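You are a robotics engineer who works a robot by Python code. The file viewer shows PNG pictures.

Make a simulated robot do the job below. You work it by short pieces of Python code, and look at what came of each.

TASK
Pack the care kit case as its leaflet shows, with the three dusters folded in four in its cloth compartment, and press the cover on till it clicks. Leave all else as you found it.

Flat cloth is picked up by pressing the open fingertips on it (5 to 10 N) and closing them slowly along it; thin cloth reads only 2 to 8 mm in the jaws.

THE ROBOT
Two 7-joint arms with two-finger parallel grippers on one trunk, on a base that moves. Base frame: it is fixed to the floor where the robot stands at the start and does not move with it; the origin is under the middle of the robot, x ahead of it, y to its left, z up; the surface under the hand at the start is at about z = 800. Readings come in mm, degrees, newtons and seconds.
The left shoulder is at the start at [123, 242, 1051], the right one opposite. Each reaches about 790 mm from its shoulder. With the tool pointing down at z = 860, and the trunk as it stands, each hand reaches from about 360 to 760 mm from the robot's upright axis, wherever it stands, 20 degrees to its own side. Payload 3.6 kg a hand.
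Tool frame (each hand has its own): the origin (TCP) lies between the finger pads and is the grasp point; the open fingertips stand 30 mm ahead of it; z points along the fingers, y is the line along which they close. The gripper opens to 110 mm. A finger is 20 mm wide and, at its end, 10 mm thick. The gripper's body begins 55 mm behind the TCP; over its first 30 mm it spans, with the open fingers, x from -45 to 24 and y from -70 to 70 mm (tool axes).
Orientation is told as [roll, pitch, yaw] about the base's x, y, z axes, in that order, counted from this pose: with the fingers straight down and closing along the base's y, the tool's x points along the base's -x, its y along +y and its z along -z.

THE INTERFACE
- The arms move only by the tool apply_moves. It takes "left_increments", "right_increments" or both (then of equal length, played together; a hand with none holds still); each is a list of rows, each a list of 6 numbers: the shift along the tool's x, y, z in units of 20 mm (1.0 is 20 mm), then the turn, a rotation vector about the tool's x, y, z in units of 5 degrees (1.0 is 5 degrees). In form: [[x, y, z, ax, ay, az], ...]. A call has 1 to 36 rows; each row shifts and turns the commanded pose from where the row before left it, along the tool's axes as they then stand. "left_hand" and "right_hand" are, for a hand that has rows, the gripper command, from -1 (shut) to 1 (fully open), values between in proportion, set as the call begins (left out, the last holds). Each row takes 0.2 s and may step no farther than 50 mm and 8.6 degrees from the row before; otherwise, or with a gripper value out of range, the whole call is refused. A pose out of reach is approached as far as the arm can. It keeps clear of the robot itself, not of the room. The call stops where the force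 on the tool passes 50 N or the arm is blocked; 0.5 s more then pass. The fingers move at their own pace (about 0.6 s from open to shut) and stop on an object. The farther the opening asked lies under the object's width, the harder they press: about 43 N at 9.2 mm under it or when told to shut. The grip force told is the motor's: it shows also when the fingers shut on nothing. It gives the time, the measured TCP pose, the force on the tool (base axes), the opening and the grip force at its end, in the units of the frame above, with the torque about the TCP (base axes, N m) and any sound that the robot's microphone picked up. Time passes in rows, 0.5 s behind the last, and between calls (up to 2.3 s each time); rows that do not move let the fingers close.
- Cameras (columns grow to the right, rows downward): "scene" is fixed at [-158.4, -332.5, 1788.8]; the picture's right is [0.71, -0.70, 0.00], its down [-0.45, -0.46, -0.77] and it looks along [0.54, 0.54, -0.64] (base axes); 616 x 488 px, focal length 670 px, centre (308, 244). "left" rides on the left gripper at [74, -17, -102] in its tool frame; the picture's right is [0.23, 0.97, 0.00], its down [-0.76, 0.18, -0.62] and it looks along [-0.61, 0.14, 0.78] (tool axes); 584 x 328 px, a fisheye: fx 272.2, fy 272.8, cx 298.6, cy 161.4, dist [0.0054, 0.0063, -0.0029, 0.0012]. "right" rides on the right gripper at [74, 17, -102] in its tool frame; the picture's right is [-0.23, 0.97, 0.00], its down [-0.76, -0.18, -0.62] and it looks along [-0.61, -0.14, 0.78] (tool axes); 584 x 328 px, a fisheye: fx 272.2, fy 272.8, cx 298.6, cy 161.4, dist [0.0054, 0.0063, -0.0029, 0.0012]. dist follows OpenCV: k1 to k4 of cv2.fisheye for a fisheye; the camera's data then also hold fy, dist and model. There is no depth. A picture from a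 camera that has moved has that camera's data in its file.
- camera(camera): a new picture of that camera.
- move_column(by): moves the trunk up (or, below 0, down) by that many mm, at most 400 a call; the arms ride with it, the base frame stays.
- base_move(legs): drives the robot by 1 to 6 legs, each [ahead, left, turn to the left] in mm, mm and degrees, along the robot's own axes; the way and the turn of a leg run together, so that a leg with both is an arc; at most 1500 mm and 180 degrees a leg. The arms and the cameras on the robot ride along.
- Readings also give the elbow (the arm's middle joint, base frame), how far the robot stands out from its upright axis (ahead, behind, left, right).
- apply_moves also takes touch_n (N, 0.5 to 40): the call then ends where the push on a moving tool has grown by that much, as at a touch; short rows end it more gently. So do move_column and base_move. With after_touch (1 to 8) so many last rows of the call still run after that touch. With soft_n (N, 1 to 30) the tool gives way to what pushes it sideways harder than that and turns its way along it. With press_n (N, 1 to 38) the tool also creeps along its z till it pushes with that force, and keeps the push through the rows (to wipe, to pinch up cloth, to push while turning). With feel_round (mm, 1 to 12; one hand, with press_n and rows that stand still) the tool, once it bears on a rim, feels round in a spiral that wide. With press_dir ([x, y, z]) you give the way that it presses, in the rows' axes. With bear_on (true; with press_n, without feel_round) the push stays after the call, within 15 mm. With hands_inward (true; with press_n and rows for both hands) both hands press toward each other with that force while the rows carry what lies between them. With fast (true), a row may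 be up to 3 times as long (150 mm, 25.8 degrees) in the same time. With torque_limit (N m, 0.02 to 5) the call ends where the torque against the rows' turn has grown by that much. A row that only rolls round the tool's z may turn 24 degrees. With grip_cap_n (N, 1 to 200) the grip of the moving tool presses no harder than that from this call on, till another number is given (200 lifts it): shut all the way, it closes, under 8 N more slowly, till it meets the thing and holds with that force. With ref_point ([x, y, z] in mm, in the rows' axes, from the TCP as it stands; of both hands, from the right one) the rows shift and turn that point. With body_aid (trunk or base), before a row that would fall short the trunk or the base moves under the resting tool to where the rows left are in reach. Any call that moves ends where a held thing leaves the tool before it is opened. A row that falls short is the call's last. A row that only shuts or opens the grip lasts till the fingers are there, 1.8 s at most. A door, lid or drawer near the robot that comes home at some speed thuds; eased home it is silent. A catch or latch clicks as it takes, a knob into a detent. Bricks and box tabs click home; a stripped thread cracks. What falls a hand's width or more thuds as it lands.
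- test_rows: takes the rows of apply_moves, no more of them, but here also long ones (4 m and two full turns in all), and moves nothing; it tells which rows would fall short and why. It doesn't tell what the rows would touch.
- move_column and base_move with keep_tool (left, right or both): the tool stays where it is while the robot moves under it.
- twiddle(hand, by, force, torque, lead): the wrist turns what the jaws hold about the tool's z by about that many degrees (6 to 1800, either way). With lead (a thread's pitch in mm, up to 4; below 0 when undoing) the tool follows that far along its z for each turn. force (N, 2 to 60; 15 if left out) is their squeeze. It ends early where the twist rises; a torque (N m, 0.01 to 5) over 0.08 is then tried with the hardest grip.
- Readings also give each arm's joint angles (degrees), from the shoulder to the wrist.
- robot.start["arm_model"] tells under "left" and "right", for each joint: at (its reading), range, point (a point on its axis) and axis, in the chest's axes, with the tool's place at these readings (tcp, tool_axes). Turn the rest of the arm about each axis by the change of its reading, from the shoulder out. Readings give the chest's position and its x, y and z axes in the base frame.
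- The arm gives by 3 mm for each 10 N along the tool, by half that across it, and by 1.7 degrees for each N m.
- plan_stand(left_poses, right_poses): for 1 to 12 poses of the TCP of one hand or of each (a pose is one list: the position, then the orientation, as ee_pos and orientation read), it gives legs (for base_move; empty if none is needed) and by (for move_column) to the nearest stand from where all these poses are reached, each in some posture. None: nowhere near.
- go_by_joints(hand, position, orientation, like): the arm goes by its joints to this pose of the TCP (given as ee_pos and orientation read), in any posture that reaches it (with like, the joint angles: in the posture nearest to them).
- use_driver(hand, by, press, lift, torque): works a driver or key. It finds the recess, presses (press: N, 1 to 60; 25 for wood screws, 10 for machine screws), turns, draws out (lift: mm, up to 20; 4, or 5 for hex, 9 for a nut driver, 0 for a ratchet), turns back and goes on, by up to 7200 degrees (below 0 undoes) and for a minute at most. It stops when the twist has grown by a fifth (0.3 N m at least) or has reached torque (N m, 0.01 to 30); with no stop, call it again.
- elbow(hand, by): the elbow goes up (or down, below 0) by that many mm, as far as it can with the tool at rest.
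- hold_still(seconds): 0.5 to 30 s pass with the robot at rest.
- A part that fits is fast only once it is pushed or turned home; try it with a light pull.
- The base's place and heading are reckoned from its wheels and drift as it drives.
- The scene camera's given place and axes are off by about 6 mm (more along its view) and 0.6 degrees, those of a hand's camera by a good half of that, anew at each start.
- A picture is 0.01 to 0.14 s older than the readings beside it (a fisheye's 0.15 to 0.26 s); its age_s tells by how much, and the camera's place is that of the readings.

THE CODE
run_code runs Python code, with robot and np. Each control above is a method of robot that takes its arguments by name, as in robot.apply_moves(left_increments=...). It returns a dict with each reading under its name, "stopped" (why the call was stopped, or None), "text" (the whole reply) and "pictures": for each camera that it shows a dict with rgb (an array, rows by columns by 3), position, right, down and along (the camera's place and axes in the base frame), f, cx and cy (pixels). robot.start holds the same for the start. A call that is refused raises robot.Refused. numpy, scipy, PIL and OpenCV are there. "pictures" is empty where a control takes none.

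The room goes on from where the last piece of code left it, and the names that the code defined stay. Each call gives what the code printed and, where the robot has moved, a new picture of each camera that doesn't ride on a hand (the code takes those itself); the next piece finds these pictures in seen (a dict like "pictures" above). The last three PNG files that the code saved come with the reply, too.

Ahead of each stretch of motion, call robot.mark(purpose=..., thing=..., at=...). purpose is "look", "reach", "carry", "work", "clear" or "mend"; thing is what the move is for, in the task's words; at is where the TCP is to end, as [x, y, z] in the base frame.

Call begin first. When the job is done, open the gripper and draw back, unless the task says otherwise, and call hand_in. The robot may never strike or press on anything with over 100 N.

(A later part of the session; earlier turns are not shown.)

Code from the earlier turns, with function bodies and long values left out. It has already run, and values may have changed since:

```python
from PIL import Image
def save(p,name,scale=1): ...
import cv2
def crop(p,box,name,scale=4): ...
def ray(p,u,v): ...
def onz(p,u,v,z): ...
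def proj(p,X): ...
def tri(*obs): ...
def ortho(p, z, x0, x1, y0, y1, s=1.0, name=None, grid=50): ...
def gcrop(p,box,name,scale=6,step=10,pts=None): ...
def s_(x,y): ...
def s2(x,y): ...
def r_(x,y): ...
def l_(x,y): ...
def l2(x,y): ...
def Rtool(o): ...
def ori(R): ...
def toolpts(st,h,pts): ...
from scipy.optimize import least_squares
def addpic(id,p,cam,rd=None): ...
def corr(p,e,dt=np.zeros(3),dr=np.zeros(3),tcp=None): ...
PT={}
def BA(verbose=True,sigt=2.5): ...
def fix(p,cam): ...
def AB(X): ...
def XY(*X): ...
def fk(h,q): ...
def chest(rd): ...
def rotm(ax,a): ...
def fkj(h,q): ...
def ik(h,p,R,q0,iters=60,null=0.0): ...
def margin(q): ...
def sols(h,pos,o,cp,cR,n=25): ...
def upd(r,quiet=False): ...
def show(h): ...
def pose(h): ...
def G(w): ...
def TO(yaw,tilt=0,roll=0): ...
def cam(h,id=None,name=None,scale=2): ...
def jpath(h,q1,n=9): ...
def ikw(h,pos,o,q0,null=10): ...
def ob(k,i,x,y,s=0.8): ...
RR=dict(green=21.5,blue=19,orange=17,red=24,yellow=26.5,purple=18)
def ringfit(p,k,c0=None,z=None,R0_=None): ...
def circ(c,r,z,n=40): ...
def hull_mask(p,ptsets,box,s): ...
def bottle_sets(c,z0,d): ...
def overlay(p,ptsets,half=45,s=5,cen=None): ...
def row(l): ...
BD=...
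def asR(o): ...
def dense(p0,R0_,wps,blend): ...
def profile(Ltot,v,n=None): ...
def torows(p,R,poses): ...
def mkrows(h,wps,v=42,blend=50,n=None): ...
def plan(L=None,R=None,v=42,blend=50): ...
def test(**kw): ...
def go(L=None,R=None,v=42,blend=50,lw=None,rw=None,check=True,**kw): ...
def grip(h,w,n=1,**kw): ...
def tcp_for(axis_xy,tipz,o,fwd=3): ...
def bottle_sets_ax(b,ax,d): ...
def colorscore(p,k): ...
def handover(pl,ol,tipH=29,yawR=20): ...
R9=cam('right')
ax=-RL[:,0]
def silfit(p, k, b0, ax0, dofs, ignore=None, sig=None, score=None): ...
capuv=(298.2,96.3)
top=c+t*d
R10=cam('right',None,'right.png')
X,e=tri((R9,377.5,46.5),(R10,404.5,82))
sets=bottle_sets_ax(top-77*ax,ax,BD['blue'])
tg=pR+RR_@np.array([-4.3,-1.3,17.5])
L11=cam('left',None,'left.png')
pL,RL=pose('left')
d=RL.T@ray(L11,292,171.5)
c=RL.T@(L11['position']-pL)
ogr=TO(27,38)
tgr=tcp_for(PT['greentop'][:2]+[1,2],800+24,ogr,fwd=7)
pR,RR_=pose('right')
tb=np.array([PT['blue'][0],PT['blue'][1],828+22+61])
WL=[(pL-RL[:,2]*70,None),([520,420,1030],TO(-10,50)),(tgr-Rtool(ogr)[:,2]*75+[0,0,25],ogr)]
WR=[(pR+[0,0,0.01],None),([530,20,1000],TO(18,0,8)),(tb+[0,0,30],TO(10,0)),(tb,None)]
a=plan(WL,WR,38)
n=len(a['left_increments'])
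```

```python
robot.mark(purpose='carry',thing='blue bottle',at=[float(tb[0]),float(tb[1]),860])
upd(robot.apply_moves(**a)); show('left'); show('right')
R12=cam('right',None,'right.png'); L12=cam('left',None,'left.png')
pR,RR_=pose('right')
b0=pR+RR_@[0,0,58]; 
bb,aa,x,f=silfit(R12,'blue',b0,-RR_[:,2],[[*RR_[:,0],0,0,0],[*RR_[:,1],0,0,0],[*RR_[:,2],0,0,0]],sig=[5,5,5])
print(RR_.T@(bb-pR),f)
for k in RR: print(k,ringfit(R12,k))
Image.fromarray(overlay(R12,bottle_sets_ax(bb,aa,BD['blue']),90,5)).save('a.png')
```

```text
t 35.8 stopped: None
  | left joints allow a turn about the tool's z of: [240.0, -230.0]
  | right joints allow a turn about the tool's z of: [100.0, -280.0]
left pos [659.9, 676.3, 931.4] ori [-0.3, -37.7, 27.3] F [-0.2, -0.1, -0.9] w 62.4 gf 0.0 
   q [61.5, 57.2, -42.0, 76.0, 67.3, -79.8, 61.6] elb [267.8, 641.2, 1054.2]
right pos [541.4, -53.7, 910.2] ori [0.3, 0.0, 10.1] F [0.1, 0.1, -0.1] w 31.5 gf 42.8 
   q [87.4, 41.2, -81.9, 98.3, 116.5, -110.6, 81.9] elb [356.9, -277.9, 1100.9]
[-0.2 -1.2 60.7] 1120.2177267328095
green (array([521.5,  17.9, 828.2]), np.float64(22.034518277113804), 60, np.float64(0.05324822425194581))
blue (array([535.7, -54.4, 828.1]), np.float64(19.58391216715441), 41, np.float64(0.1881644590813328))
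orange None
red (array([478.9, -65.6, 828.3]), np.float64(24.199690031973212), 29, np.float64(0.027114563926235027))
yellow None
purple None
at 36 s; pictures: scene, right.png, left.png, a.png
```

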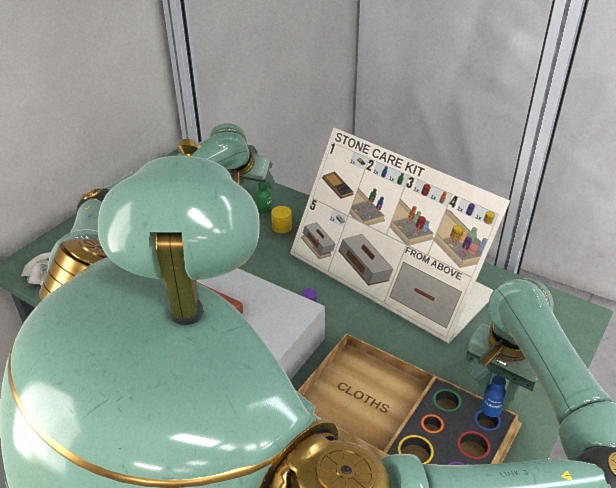

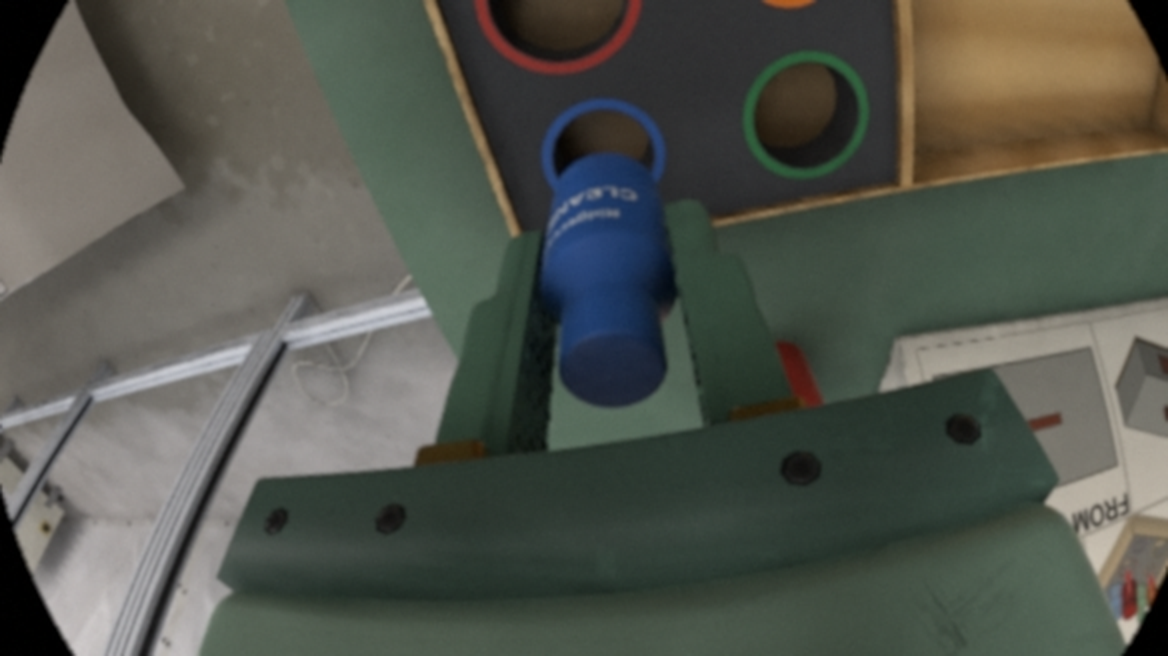

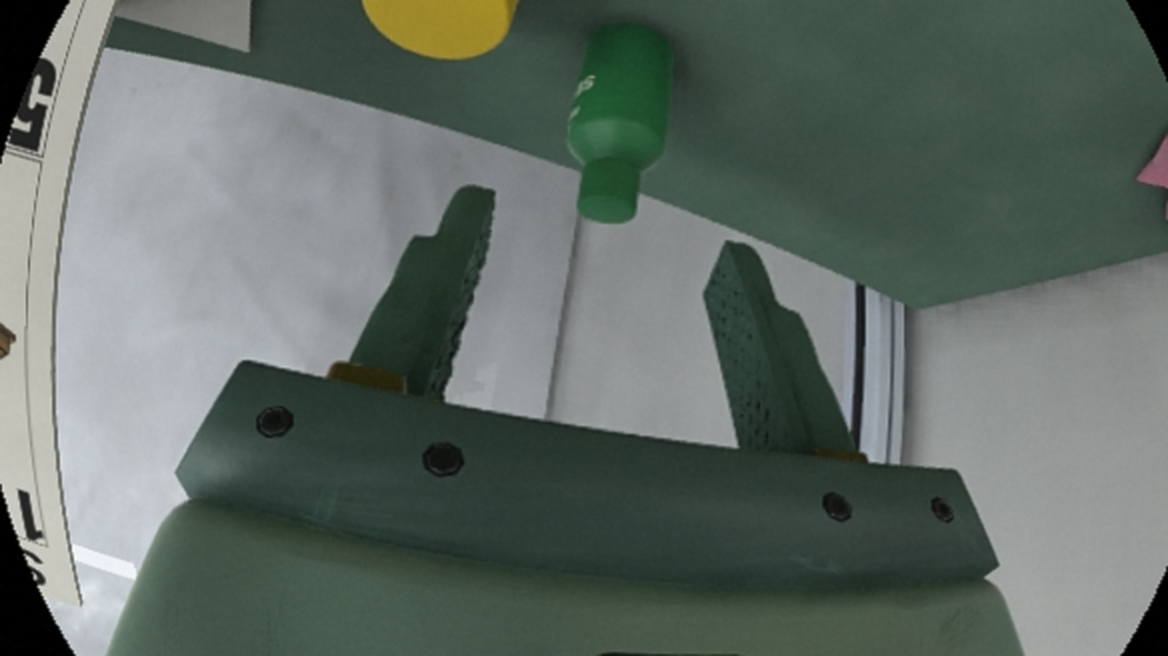

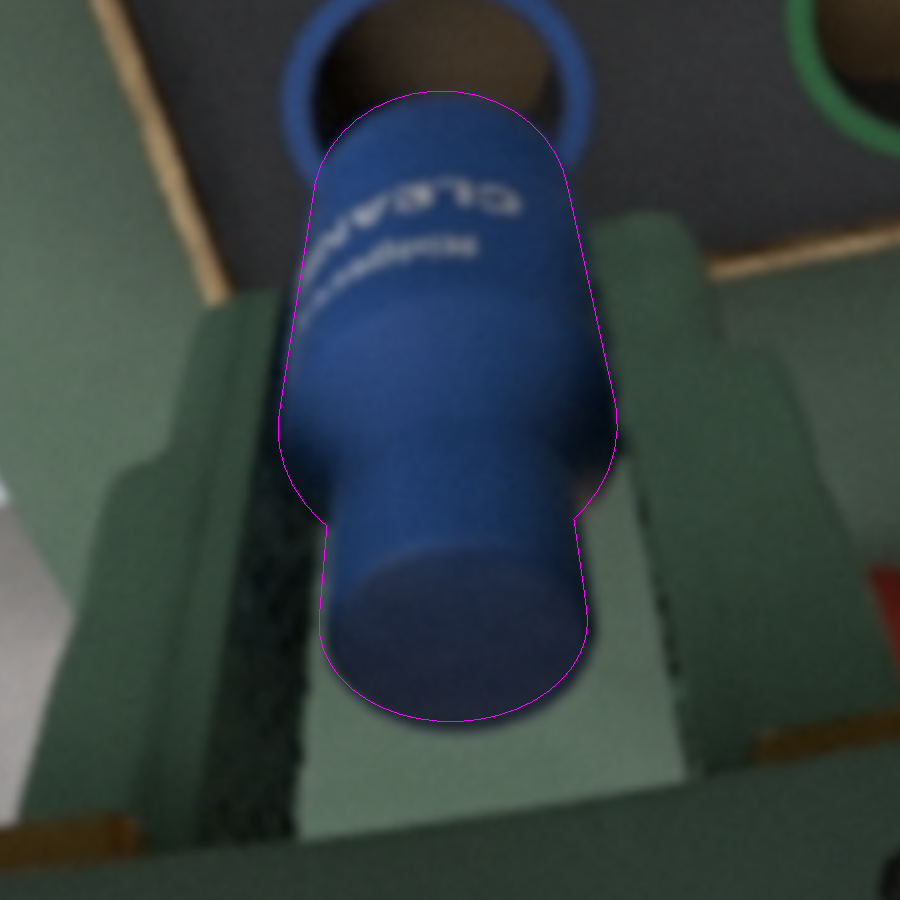

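```python
RR=dict(green=22.45,blue=20.0,orange=16.8,red=24.3,yellow=26.9,purple=18.5)
def caseshift(p,keys=None,d0=np.zeros(3)):
    d=np.array(d0,float)
    for it in range(3):
        fs={k:ringfit(p,k,PT[k]+d) for k in (keys or RR)}; fs={k:f for k,f in fs.items() if f and f[2]>=25}
        c=p['position']
        def res(x):
            r=[]
            for k,(cc,rad,n,s) in fs.items():
                sc=(c[2]-(PT[k][2]+x[2]))/(c[2]-cc[2]); w=(n/60)**2
                r+=list(w*(c[:2]+(cc[:2]-c[:2])*sc-PT[k][:2]-x[:2]))+[w*2*(rad*sc-RR[k])]
            return r
        o=least_squares(res,d); d=o.x
    print({k:(f[0].round(1),round(f[1],2),f[2]) for k,f in fs.items()},'res',np.round(o.fun,2))
    return d
d=caseshift(R12,None,[-4,0,-2]); print(d)
hole=PT['blue']+d; off=RR_.T@(bb-pR); t0=hole-RR_@off
robot.mark(purpose='carry',thing='blue bottle',at=list(t0+[0,0,-26]))
go(R=[(t0+[0,0,8],None),(t0+[0,0,-30],None)],v=8,blend=8,touch_n=7)
R13=cam('right',None,'right.png'); print(t0)
```

```text
{'green': (array([522.5,  19.2, 825. ]), np.float64(22.43), 60), 'blue': (array([536.9, -54.4, 824.9]), np.float64(19.87), 43), 'red': (array([479.2, -65.8, 825.1]), np.float64(24.63), 29)} res [-0.1  0.  -0.1  0.2 -0.  -0.1  0.1 -0.1  0.1]
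[-4.4 -0.4 -3.2]
t 38.9 stopped: stopped in row 10 (right hand): the force on the tool changed by as much as was asked; the commanded pose now lies on the row's line, as far along as the tool got
  | right joints allow a turn about the tool's z of: [100.0, -260.0]
  | stopped in row 10 (right hand): the force on the tool changed by as much as was asked; the commanded pose now lies on the row's line, as far along as the tool got
right pos [537.4, -52.6, 863.1] ori [0.2, -0.1, 10.2] F [0.8, -0.4, 2.1] w 31.5 gf 43.2 
   q [81.5, 40.6, -82.2, 97.1, 108.8, -105.3, 78.8] elb [352.1, -275.1, 1075.1]
[536.2 -53.5 885.6]
at 39 s; pictures: scene, right.png
```

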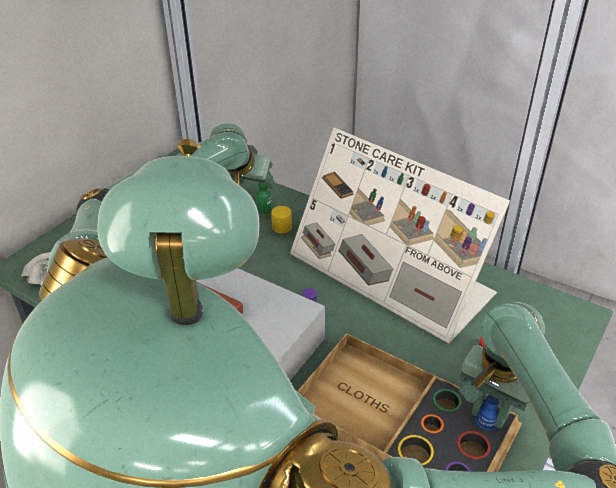

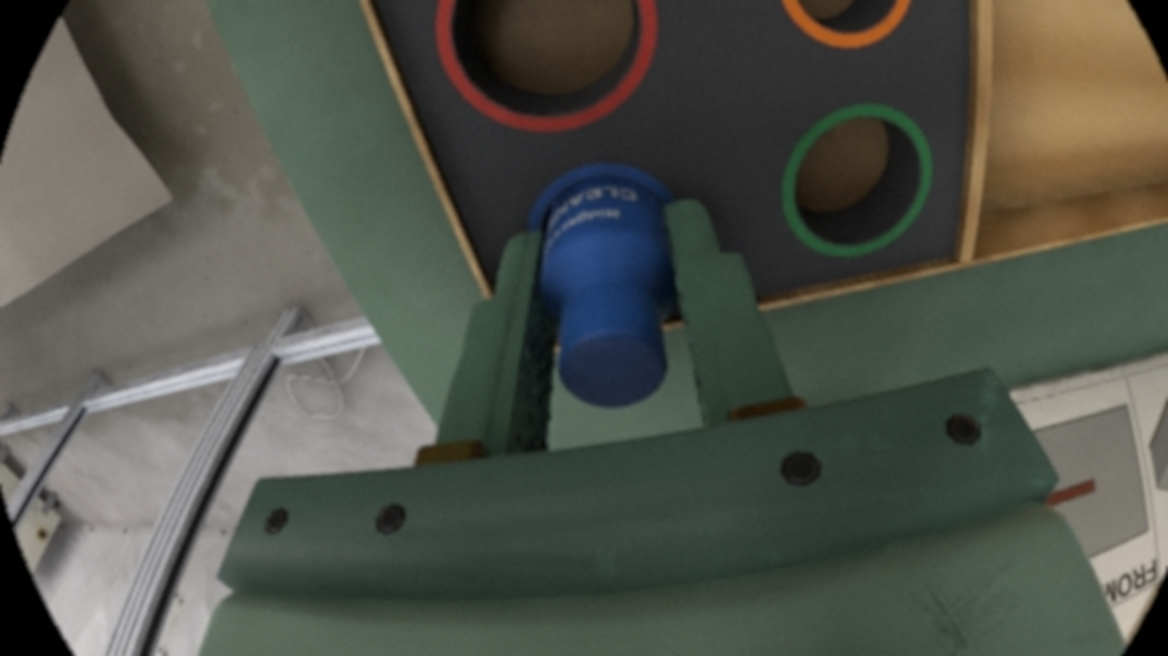

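```python
E3=[[1,0,0,0,0,0],[0,1,0,0,0,0],[0,0,1,0,0,0]]; UP=np.array([0,0,1.])
BD['green'].update(h=79,hb=52,hs=62)
bg,_,x,f=silfit(L12,'green',np.array([713,702,799.]),UP,E3,sig=[5,5,2]); print(bg,f)
Image.fromarray(overlay(L12,bottle_sets_ax(bg,UP,BD['green']),70,5)).save('a.png')
pR,RR_=pose('right')
robot.mark(purpose='clear',thing='blue bottle',at=list(pR+[0,0,70]))
grip('right',39,1)
ord_=TO(0,15); trd=tcp_for(PT['redtop'][:2]+[-4,0],796+27.5,ord_,fwd=3); print(trd)
WR=[(pR+[0,0,75],None),(trd+[-15,0,62],ord_)]
robot.mark(purpose='reach',thing='red tin',at=list(trd))
go(R=WR,v=32,blend=30)
R14=cam('right',None,'right.png')
```

```text
[723.6 713.3 783.6] 1045.0835933704707
t 39.5 stopped: None
  | right joints allow a turn about the tool's z of: [100.0, -260.0]
right pos [536.6, -52.5, 862.3] ori [0.2, 0.0, 10.2] F [0.0, 0.0, -0.3] w 39.3 gf 0.0 
   q [81.5, 40.7, -82.3, 97.3, 108.8, -105.3, 79.0] elb [352.1, -276.1, 1073.9]
[673.   29.9 852.5]
t 41.8 stopped: None
  | right joints allow a turn about the tool's z of: [90.0, -250.0]
right pos [658.1, 29.9, 915.7] ori [-0.2, -14.9, 0.2] F [0.1, -0.1, 0.1] w 39.3 gf 0.0 
   q [88.5, 20.5, -80.4, 72.9, 96.7, -99.5, 82.2] elb [405.9, -177.0, 1096.1]
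at 42 s; pictures: scene, a.png, right.png
```

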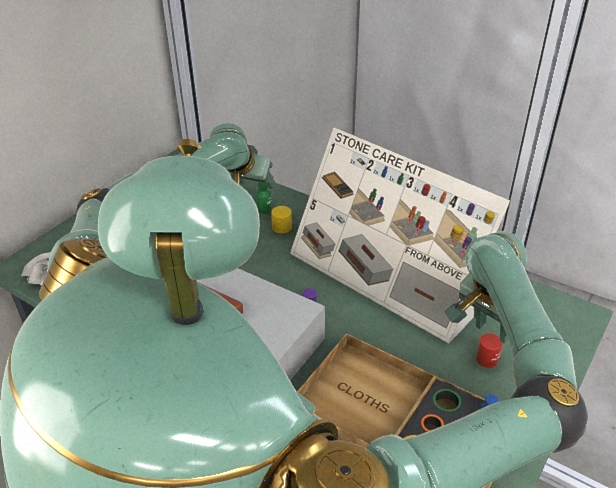

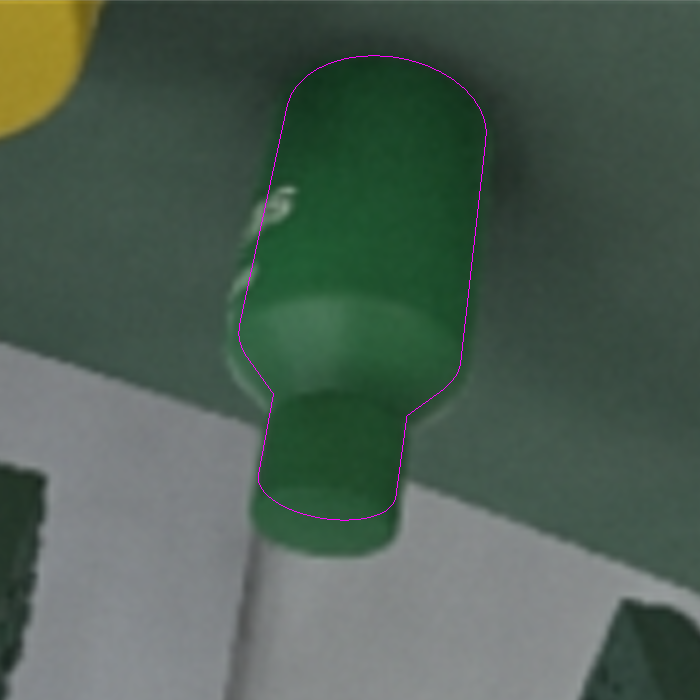

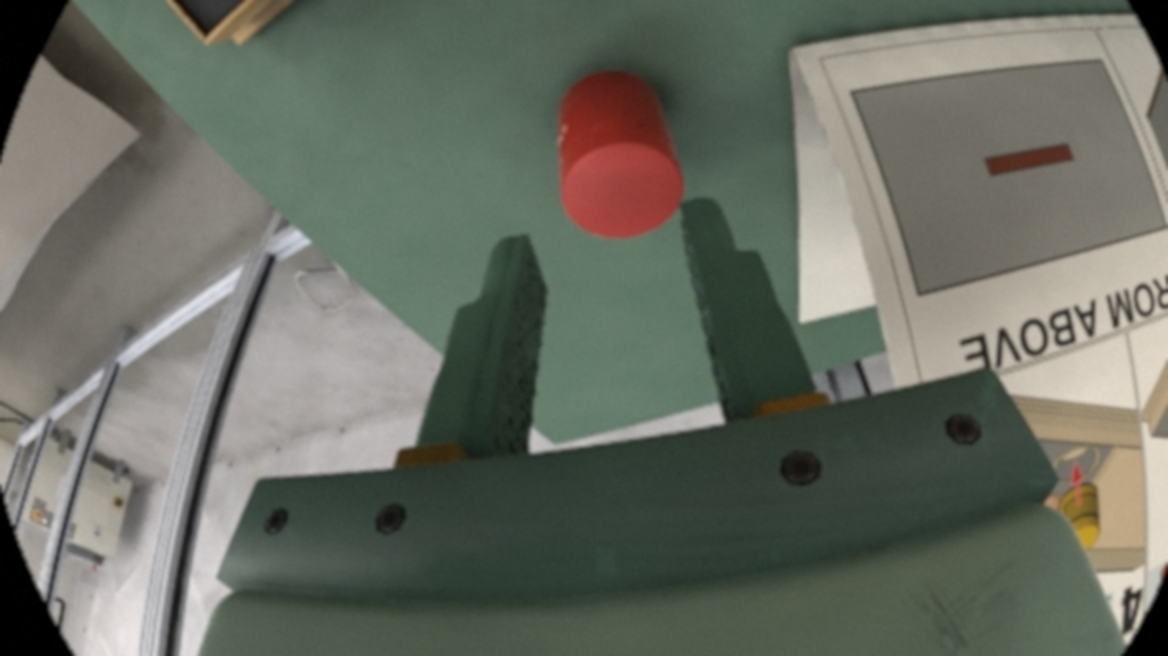

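```python
def edgefit(p,k,b0,ax0,dofs,sig,dims=(),rounds=(6,3,2.5),keep=None):
    img=cv2.GaussianBlur(cv2.cvtColor(p['rgb'],cv2.COLOR_RGB2LAB).astype(np.float32),(0,0),0.6); img[...,0]*=0.6
    D=np.array(dofs,float); n=len(D); x=np.zeros(n+len(dims)); sig=np.array(list(sig)+[1.5]*len(dims))
    def par(x):
        d=x[:n]@D; bd=dict(BD[k])
        for i,nm in enumerate(dims): bd[nm]+=x[n+i]
        return b0+d[:3],ax0+d[3:],bd
    def sd(x,pts):
        out=[]
        for s in bottle_sets_ax(*par(x)):
            hull=cv2.convexHull(proj(p,s).astype(np.float32)); out.append([cv2.pointPolygonTest(hull,(float(a),float(b)),True) for a,b in pts])
        return np.max(out,0)
    for span in rounds:
        sets=bottle_sets_ax(*par(x)); C=[];N=[]
        for s in sets:
            hull=cv2.convexHull(proj(p,s).astype(np.float32))[:,0].astype(float); cen=hull.mean(0)
            for a,b in zip(hull,np.roll(hull,-1,0)):
                L_=np.linalg.norm(b-a)
                for t in (np.arange(max(1,int(L_/2)))+.5)/max(1,int(L_/2)):
                    nn=np.array([b[1]-a[1],a[0]-b[0]])/max(L_,1e-6); c=a+(b-a)*t; C.append(c); N.append(nn*np.sign(nn@(c-cen)))
        C=np.array(C);N=np.array(N); ok=(sd(x,C)<0.3)&(C[:,1]>span+1)&(C[:,1]<320)
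        if keep is not None: ok&=keep(C)
        C=C[ok];N=N[ok]; ts=np.arange(-span-1,span+1.01,.25); U=(C[:,None]+ts[None,:,None]*N[:,None]).astype(np.float32)
        v=cv2.remap(img,U[...,0],U[...,1],cv2.INTER_LINEAR); g=np.linalg.norm(v[:,8:]-v[:,:-8],axis=2); j=g.argmax(1)
        ok=(j>0)&(j<g.shape[1]-1)&(g.max(1)>4); pts=(C+ts[4:-4][j][:,None]*N)[ok]
        o=least_squares(lambda x:np.concatenate([sd(x,pts)/1.5,x/sig]),x,loss='soft_l1',f_scale=.5,diff_step=None,jac=lambda x:np.array([(np.concatenate([sd(x+e,pts)/1.5,(x+e)/sig])-np.concatenate([sd(x-e,pts)/1.5,(x-e)/sig]))/.1 for e in np.eye(len(x))*.05]).T); x=o.x
    b,a,bd=par(x); print(k,'n',len(pts),'med',round(np.median(np.abs(sd(x,pts))),2),'b',b,{m:round(bd[m],1) for m in dims},x)
    return b,a,bd
bg,_,bdg=edgefit(L12,'green',np.array([713,702,799.]),UP,E3,[5,5,2],('h','hb','r','rc'))
br,_,bdr=edgefit(R14,'red',np.array([678,30,796.]),UP,E3,[5,5,2],('h','r'))
Image.fromarray(np.hstack([overlay(L12,bottle_sets_ax(bg,UP,bdg),70,5),overlay(R14,bottle_sets_ax(br,UP,bdr),70,5)])).save('a.png')
```

```text
green n 115 med 0.28 b [713.1 706.2 796.8] {'h': np.float64(78.7), 'hb': np.float64(50.2), 'r': np.float64(19.0), 'rc': np.float64(10.8)} [ 0.1  4.2 -2.2 -0.3 -1.8  0.3 -0.2]
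red n 96 med 0.24 b [680.8  33.5 796.5] {'h': np.float64(50.8), 'r': np.float64(20.8)} [ 2.8  3.5  0.5  3.8 -0.2]
at 42 s; pictures: a.png
```

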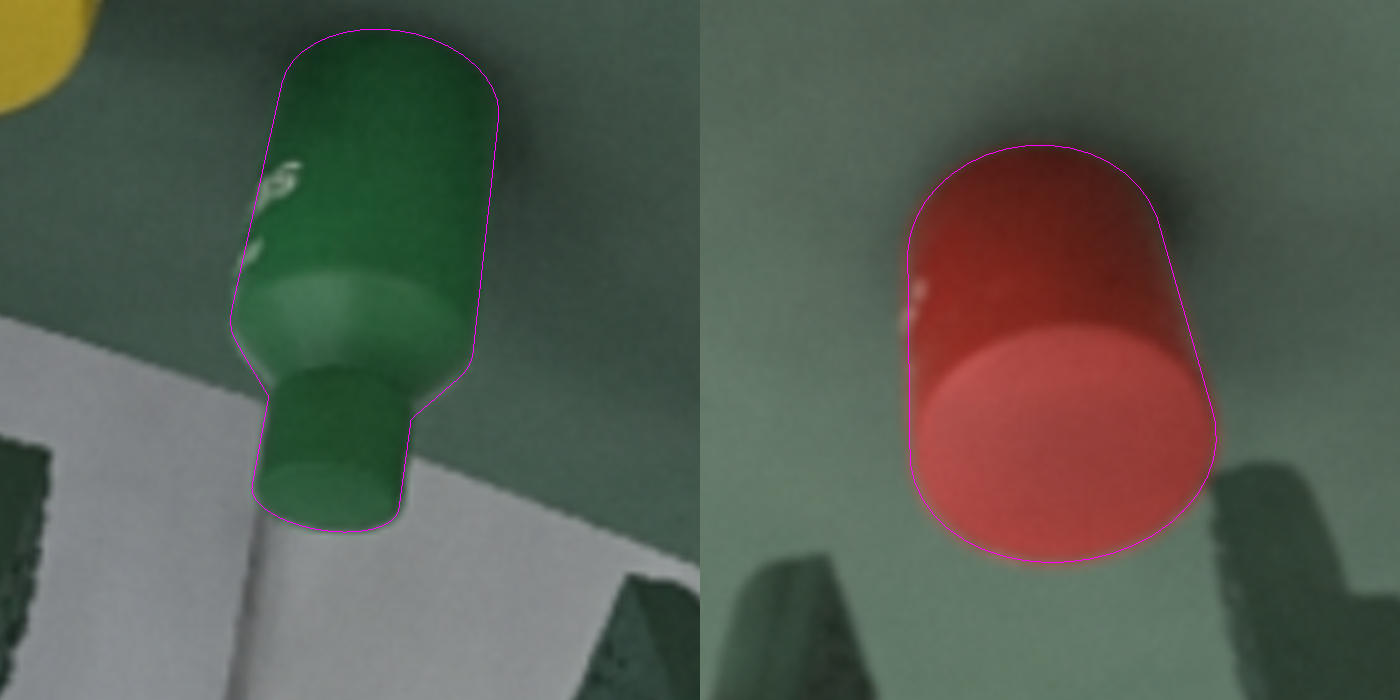

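```python
BD['green']=bdg; BD['red']=bdr
tgr=tcp_for(bg[:2]+np.array([np.sin(np.radians(27)),-np.cos(np.radians(27))])*1.0,bg[2]+26,ogr,fwd=7)
trd=tcp_for(br[:2]+[0,1],br[2]+28,ord_,fwd=3)
robot.mark(purpose='reach',thing='green bottle and red tin',at=list(tgr))
go(L=[(tgr,ogr)],R=[(trd+[-5,0,35],ord_),(trd,ord_)],v=18,rw=64,lw=62)
L15=cam('left');R15=cam('right')
bg2,_,_=edgefit(L15,'green',bg,UP,E3,[3,3,3]); br2,_,_=edgefit(R15,'red',br,UP,E3,[3,3,3])
for h,b_ in(('left',bg2),('right',br2)):
    p,R=pose(h); print(h,R.T@(b_-p),'tip height',(p+30*R[:,2]-b_)[2])
Image.fromarray(np.hstack([overlay(L15,bottle_sets_ax(bg2,UP,bdg),110,3.2),overlay(R15,bottle_sets_ax(br2,UP,bdr),110,3.2)])).save('a.png')
```

```text
t 43.8 stopped: None
  | left joints allow a turn about the tool's z of: [220.0, -200.0]
  | right joints allow a turn about the tool's z of: [100.0, -240.0]
left pos [703.5, 699.8, 846.7] ori [-0.1, -37.8, 27.1] F [-0.2, 0.0, -1.0] w 62.4 gf 0.0 
   q [64.7, 43.6, -43.6, 46.5, 58.8, -60.1, 42.8] elb [317.1, 590.1, 1030.9]
right pos [676.5, 34.7, 852.7] ori [0.1, -15.2, -0.3] F [0.2, 0.2, -0.1] w 64.5 gf 0.1 
   q [82.7, 15.4, -80.4, 61.5, 88.5, -90.0, 73.9] elb [403.9, -148.9, 1065.1]
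green n 169 med 0.45 b [711.2 704.1 796.7] {} [-1.8 -2.1 -0.2]
red n 152 med 0.23 b [677.5  33.  797.6] {} [-3.2 -0.5  1.1]
left [23.7  0.4 44.9] tip height 26.330602693439687
right [13.4 -1.8 53.4] tip height 26.120310074741724
at 44 s; pictures: scene, a.png
```

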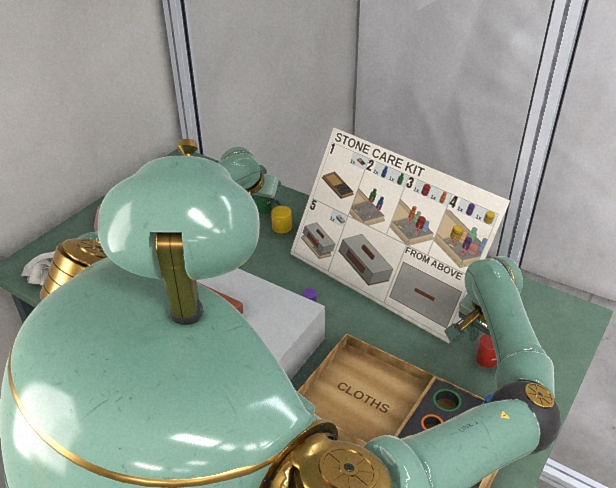

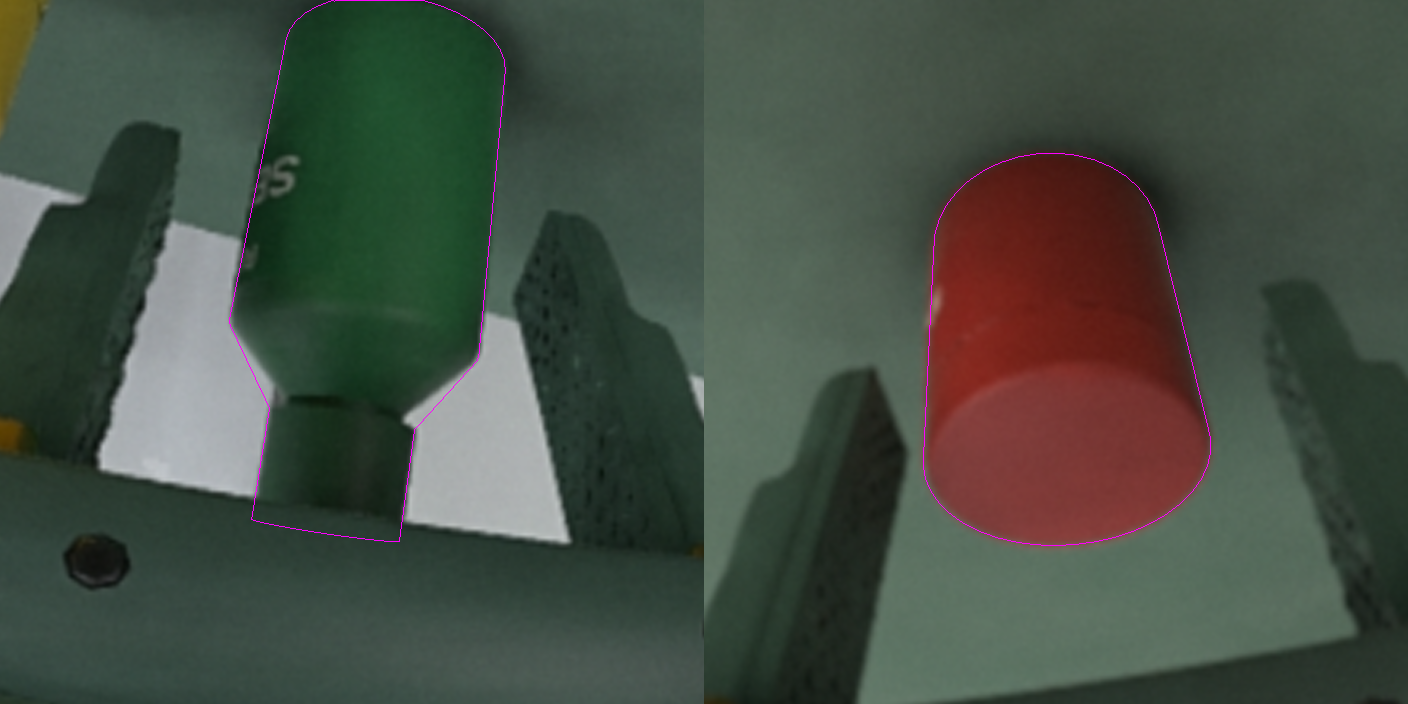

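```python
upd(robot.apply_moves(left_increments=[[0.]*6]*3,right_increments=[[0.]*6]*3,left_hand=-1,right_hand=-1)); show('left'); show('right')
pL,RL=pose('left'); pR,RR_=pose('right')
offG=RL.T@(bg2-pL); offR=RR_.T@(br2-pR)
op=TO(-35,38); tg=PT['green']+[0,0,22]-Rtool(op)@offG
WL=[(pL+[-15,-8,110],None),([570,520,985],TO(5,38)),([530,220,975],TO(-28,38)),(tg+[0,10,45],op),(tg,op)]
WR=[(pR+[-10,0,105],None),([590,-130,965],TO(25,15)),([490,-200,960],TO(60,15))]
robot.mark(purpose='carry',thing='green bottle',at=list(tg+[0,0,-42]))
go(L=WL,R=WR,v=38,blend=60)
L16=cam('left',None,'left.png'); R16=cam('right',None,'right.png')
```

```text
t 44.8 stopped: None
  | left joints allow a turn about the tool's z of: [220.0, -200.0]
  | right joints allow a turn about the tool's z of: [100.0, -240.0]
left pos [702.7, 699.7, 847.0] ori [-0.1, -38.0, 27.0] F [0.4, 0.0, 1.2] w 36.6 gf 43.4 
   q [64.4, 43.9, -43.6, 46.9, 58.7, -60.1, 43.0] elb [315.9, 591.1, 1030.0]
right pos [676.1, 34.2, 853.1] ori [0.1, -15.1, -0.3] F [0.0, 0.0, 0.1] w 40.8 gf 43.3 
   q [82.7, 15.4, -80.4, 61.6, 88.6, -90.2, 73.9] elb [404.0, -149.9, 1065.0]
t 50.2 stopped: None
  | left joints allow a turn about the tool's z of: [300.0, -120.0]
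  | right joints allow a turn about the tool's z of: [170.0, -180.0]
left pos [520.5, 24.8, 898.9] ori [0.1, -38.1, -34.8] F [1.4, -0.7, -1.4] w 36.6 gf 43.2 
   q [65.4, 1.3, -72.8, 96.1, 56.6, -97.3, 77.0] elb [371.1, 367.9, 982.1]
right pos [491.0, -200.5, 958.8] ori [0.2, -15.0, 60.1] F [0.1, 0.0, -0.8] w 40.8 gf 42.8 
   q [74.7, 73.7, -62.0, 111.2, 121.4, -98.7, 5.5] elb [215.9, -385.9, 1116.9]
at 50 s; pictures: scene, left.png, right.png
```

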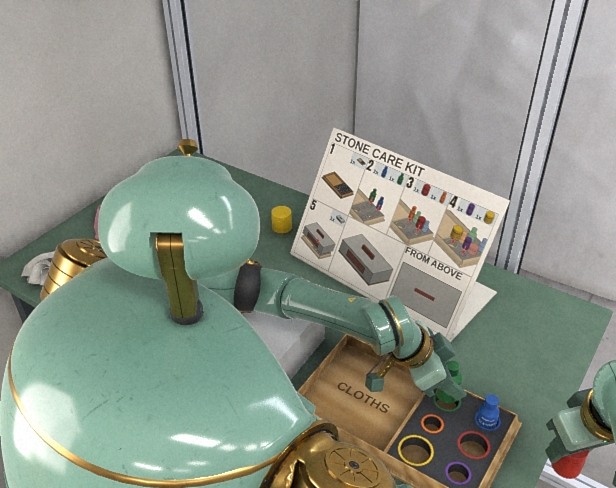

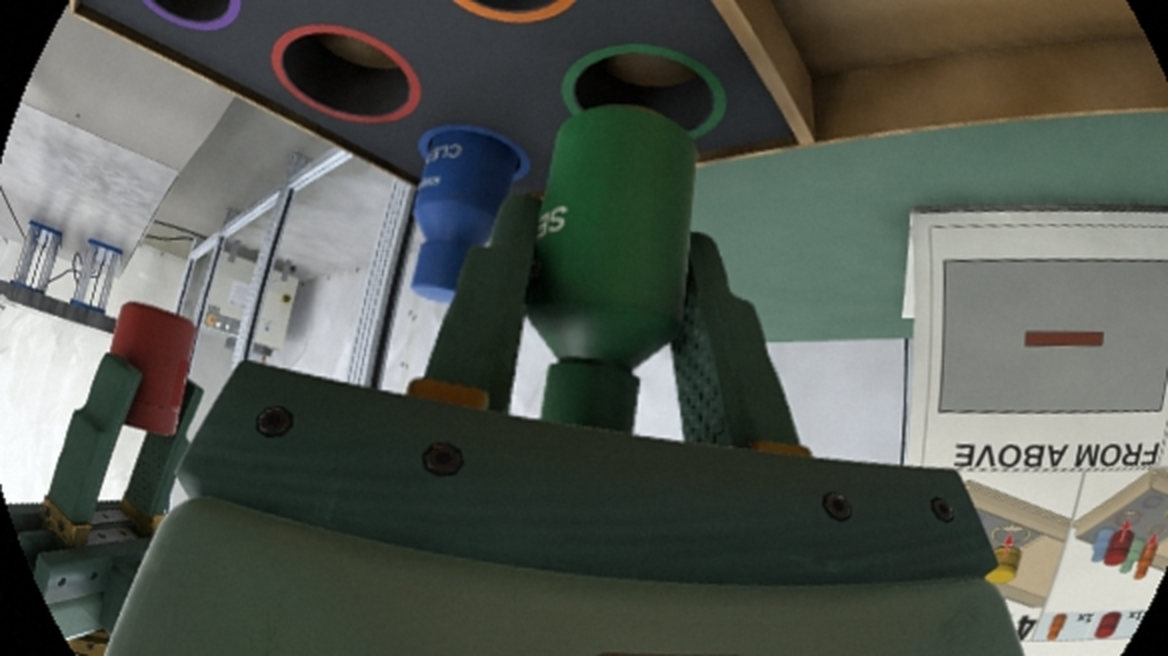

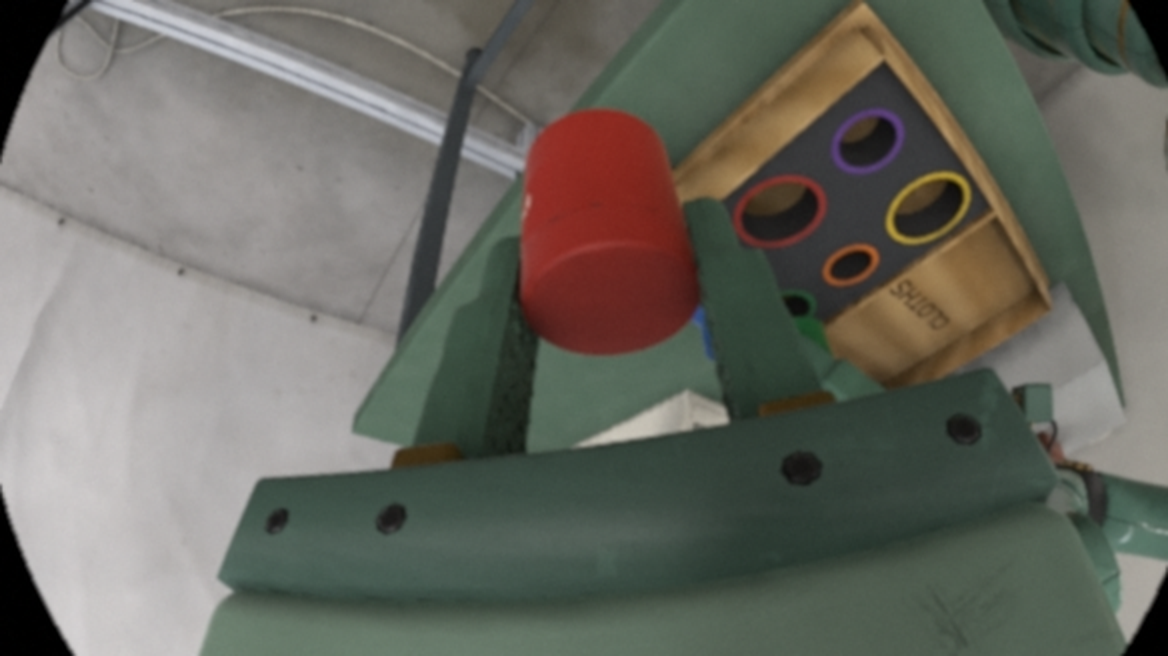

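```python
upd(robot.elbow(hand='left',by=70)); show('left')
L17=cam('left',None,'left.png')
pL,RL=pose('left')
def heldfit(p,h,k,off,ax_w=UP):
    P_,R=pose(h)
    return edgefit(p,k,P_+R@off,np.array(ax_w,float),[[*R[:,i],0,0,0] for i in range(3)]+[[0,0,0,.01,0,0],[0,0,0,0,.01,0]],[2,2,2,1.5,1.5],rounds=(4,2.5))
bb,aa,_=heldfit(L17,'left','green',offG); print(RL.T@(bb-pL),aa*100)
d=caseshift(L17,['green','red','orange','purple']); print(d)
Image.fromarray(overlay(L17,bottle_sets_ax(bb,aa,BD['green']),110,4)).save('a.png')
```

```text
t 51.1 stopped: None
left pos [520.8, 24.4, 898.8] ori [0.2, -37.9, -34.8] F [1.6, -0.8, -1.3] w 36.6 gf 43.1 
   q [79.9, 3.6, -87.8, 95.9, 62.5, -86.6, 86.1] elb [403.9, 380.0, 1045.0]
green n 170 med 0.59 b [528.2  21.1 848.7] {} [ 1.   1.3 -1.1 -0.4  0.3]
[24.5  1.4 44.5] [ -0.4   0.3 100. ]
{'green': (array([528.6,  21.3, 833.4]), np.float64(22.21), 40), 'red': (array([486.3, -64.3, 833.5]), np.float64(24.29), 60)} res [-0.5  0.4 -0.2  0.2 -0.2 -0. ]
[2.8 0.8 5.2]
at 51 s; pictures: scene, left.png, a.png
```

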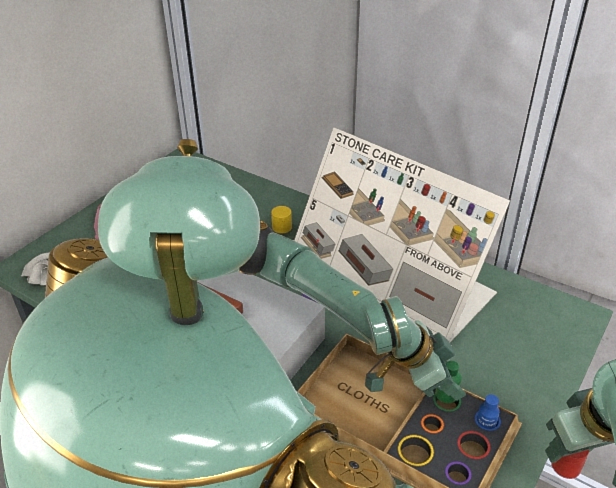

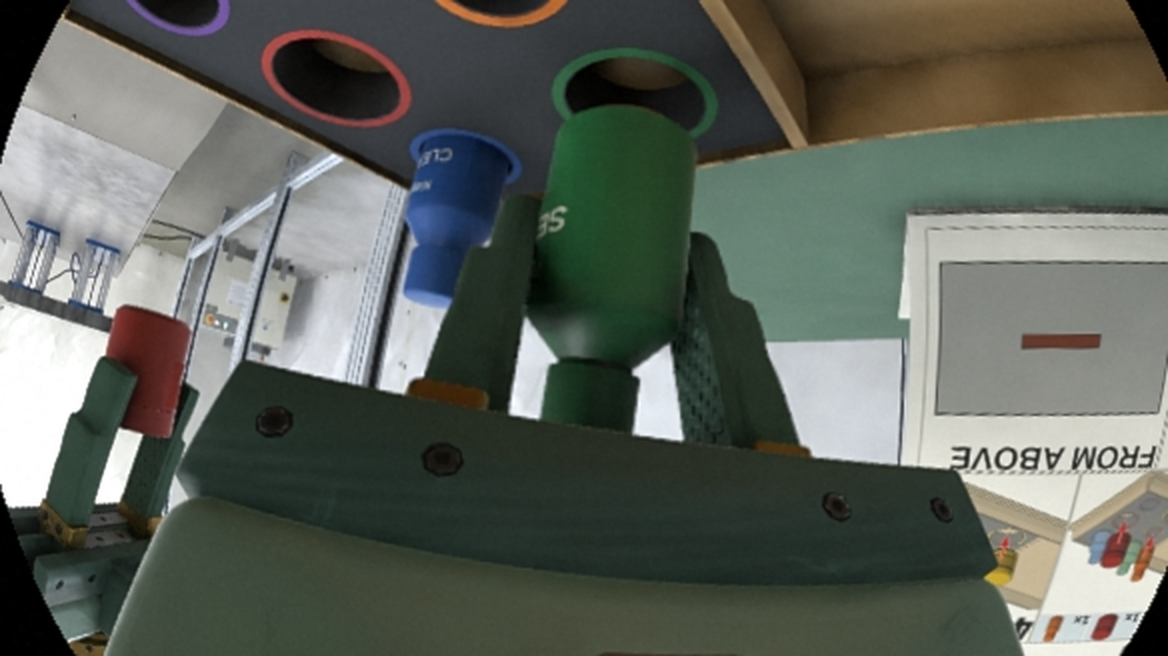

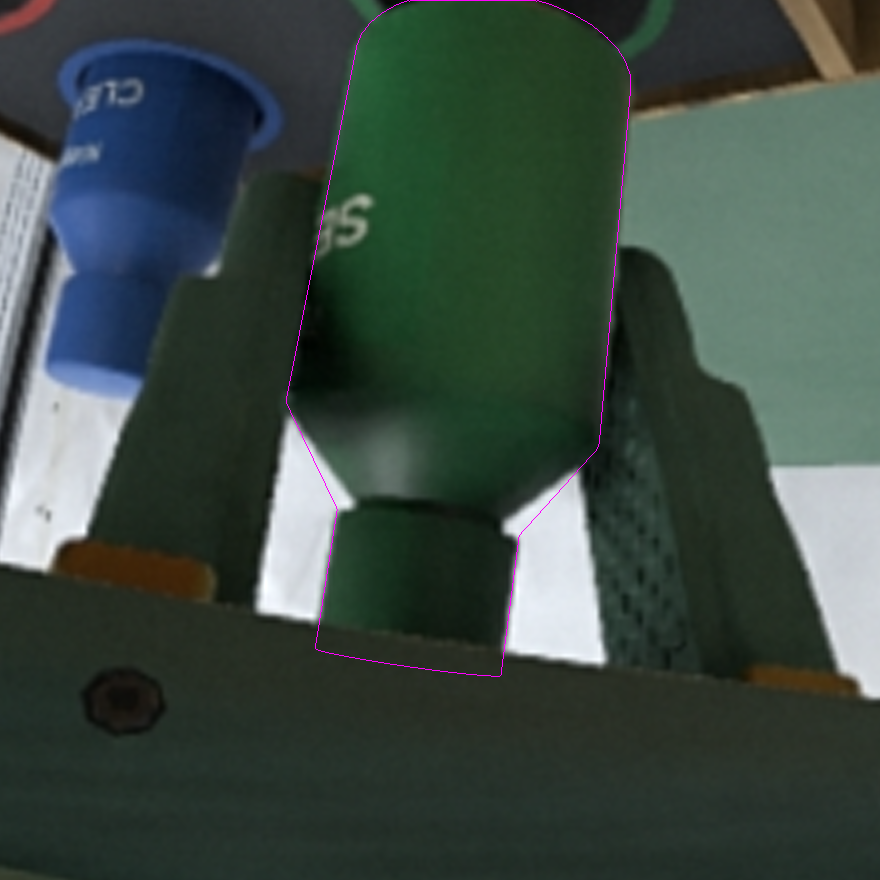

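```python
hole=np.array([529.3,21.0,833.4]); t0=pL+hole-bb
robot.mark(purpose='carry',thing='green bottle',at=list(t0+[0,0,-18.5]))
go(L=[(t0+[0,0,6],None),(t0+[0,0,-18.5],None)],v=7,blend=6,touch_n=7)
L18=cam('left',None,'left.png'); print(t0)
```

```text
t 53.2 stopped: None
  | left joints allow a turn about the tool's z of: [270.0, -120.0]
left pos [522.8, 24.5, 865.6] ori [0.4, -38.2, -34.9] F [5.4, -2.2, -0.2] w 36.6 gf 43.5 
   q [76.3, 3.4, -89.5, 93.1, 56.9, -82.4, 84.4] elb [395.9, 379.0, 1026.1]
[521.9  24.3 883.5]
at 53 s; pictures: scene, left.png
```

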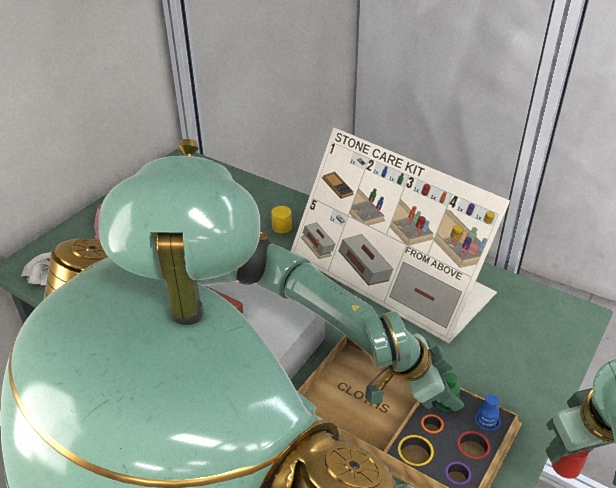

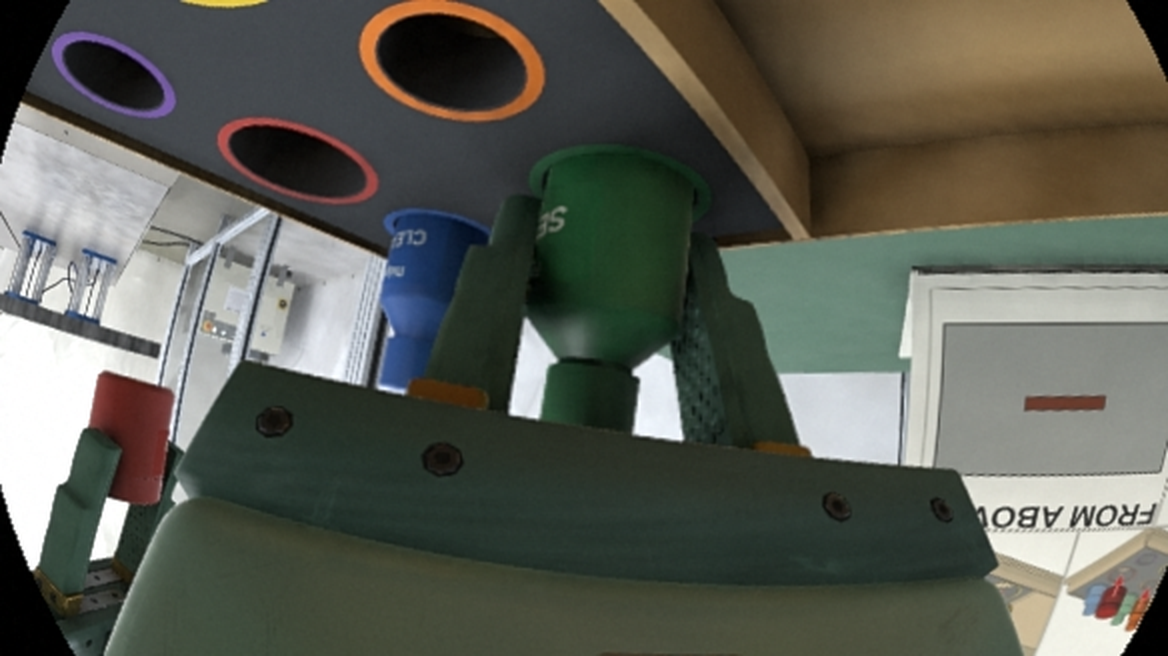

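```python
pL,RL=pose('left'); pR,RR_=pose('right')
robot.mark(purpose='clear',thing='green bottle',at=list(pL+[-35,25,70]))
grip('left',48,1)
oo=TO(15,0); to=np.array([394,801,797+19+30.])
WL=[(pL+[-40,28,80],None),([500,250,1010],TO(-25,22)),([480,560,1000],TO(0,8)),(to+[5,-20,110],oo),(to+[0,0,75],oo)]
opr=TO(65,15); tr=PT['red']+[-3,0,20]-Rtool(opr)@offR
a=plan(WL,None,40,60); n=len(a['left_increments'])
a['right_increments']=[[0.]*6]*7+mkrows('right',[(tr+[0,-25,45],opr),(tr,opr)],n=n-7)
t=robot.test_rows(**a)['text']; print(n,t)
if 'every row' in t:
    robot.mark(purpose='carry',thing='red tin',at=list(tr+[0,0,-42]))
    upd(robot.apply_moves(**a)); show('left'); show('right')
    L19=cam('left',None,'left.png'); R19=cam('right',None,'right.png')
```

```text
t 54.2 stopped: None
  | left joints allow a turn about the tool's z of: [270.0, -120.0]
left pos [522.7, 25.0, 866.0] ori [0.3, -38.2, -34.9] F [1.6, -0.6, -0.4] w 47.7 gf 0.1 
   q [76.3, 3.6, -89.5, 93.2, 57.0, -82.3, 84.3] elb [396.1, 380.0, 1026.3]
25 every row is in reach
t 59.6 stopped: None
  | left joints allow a turn about the tool's z of: [200.0, -140.0]
  | right joints allow a turn about the tool's z of: [150.0, -200.0]
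left pos [395.6, 801.4, 921.3] ori [0.3, 0.4, 14.6] F [0.0, -0.2, 0.0] w 47.7 gf 0.1 
   q [81.1, 92.2, -79.6, 78.0, 122.4, -98.7, 30.6] elb [127.0, 701.9, 1152.0]
right pos [478.2, -64.5, 903.7] ori [-0.1, -15.0, 64.9] F [-0.1, -0.2, -0.7] w 40.8 gf 42.9 
   q [71.4, 56.9, -68.0, 119.4, 105.9, -96.1, 23.0] elb [283.0, -341.1, 1069.0]
at 60 s; pictures: scene, left.png, right.png
```

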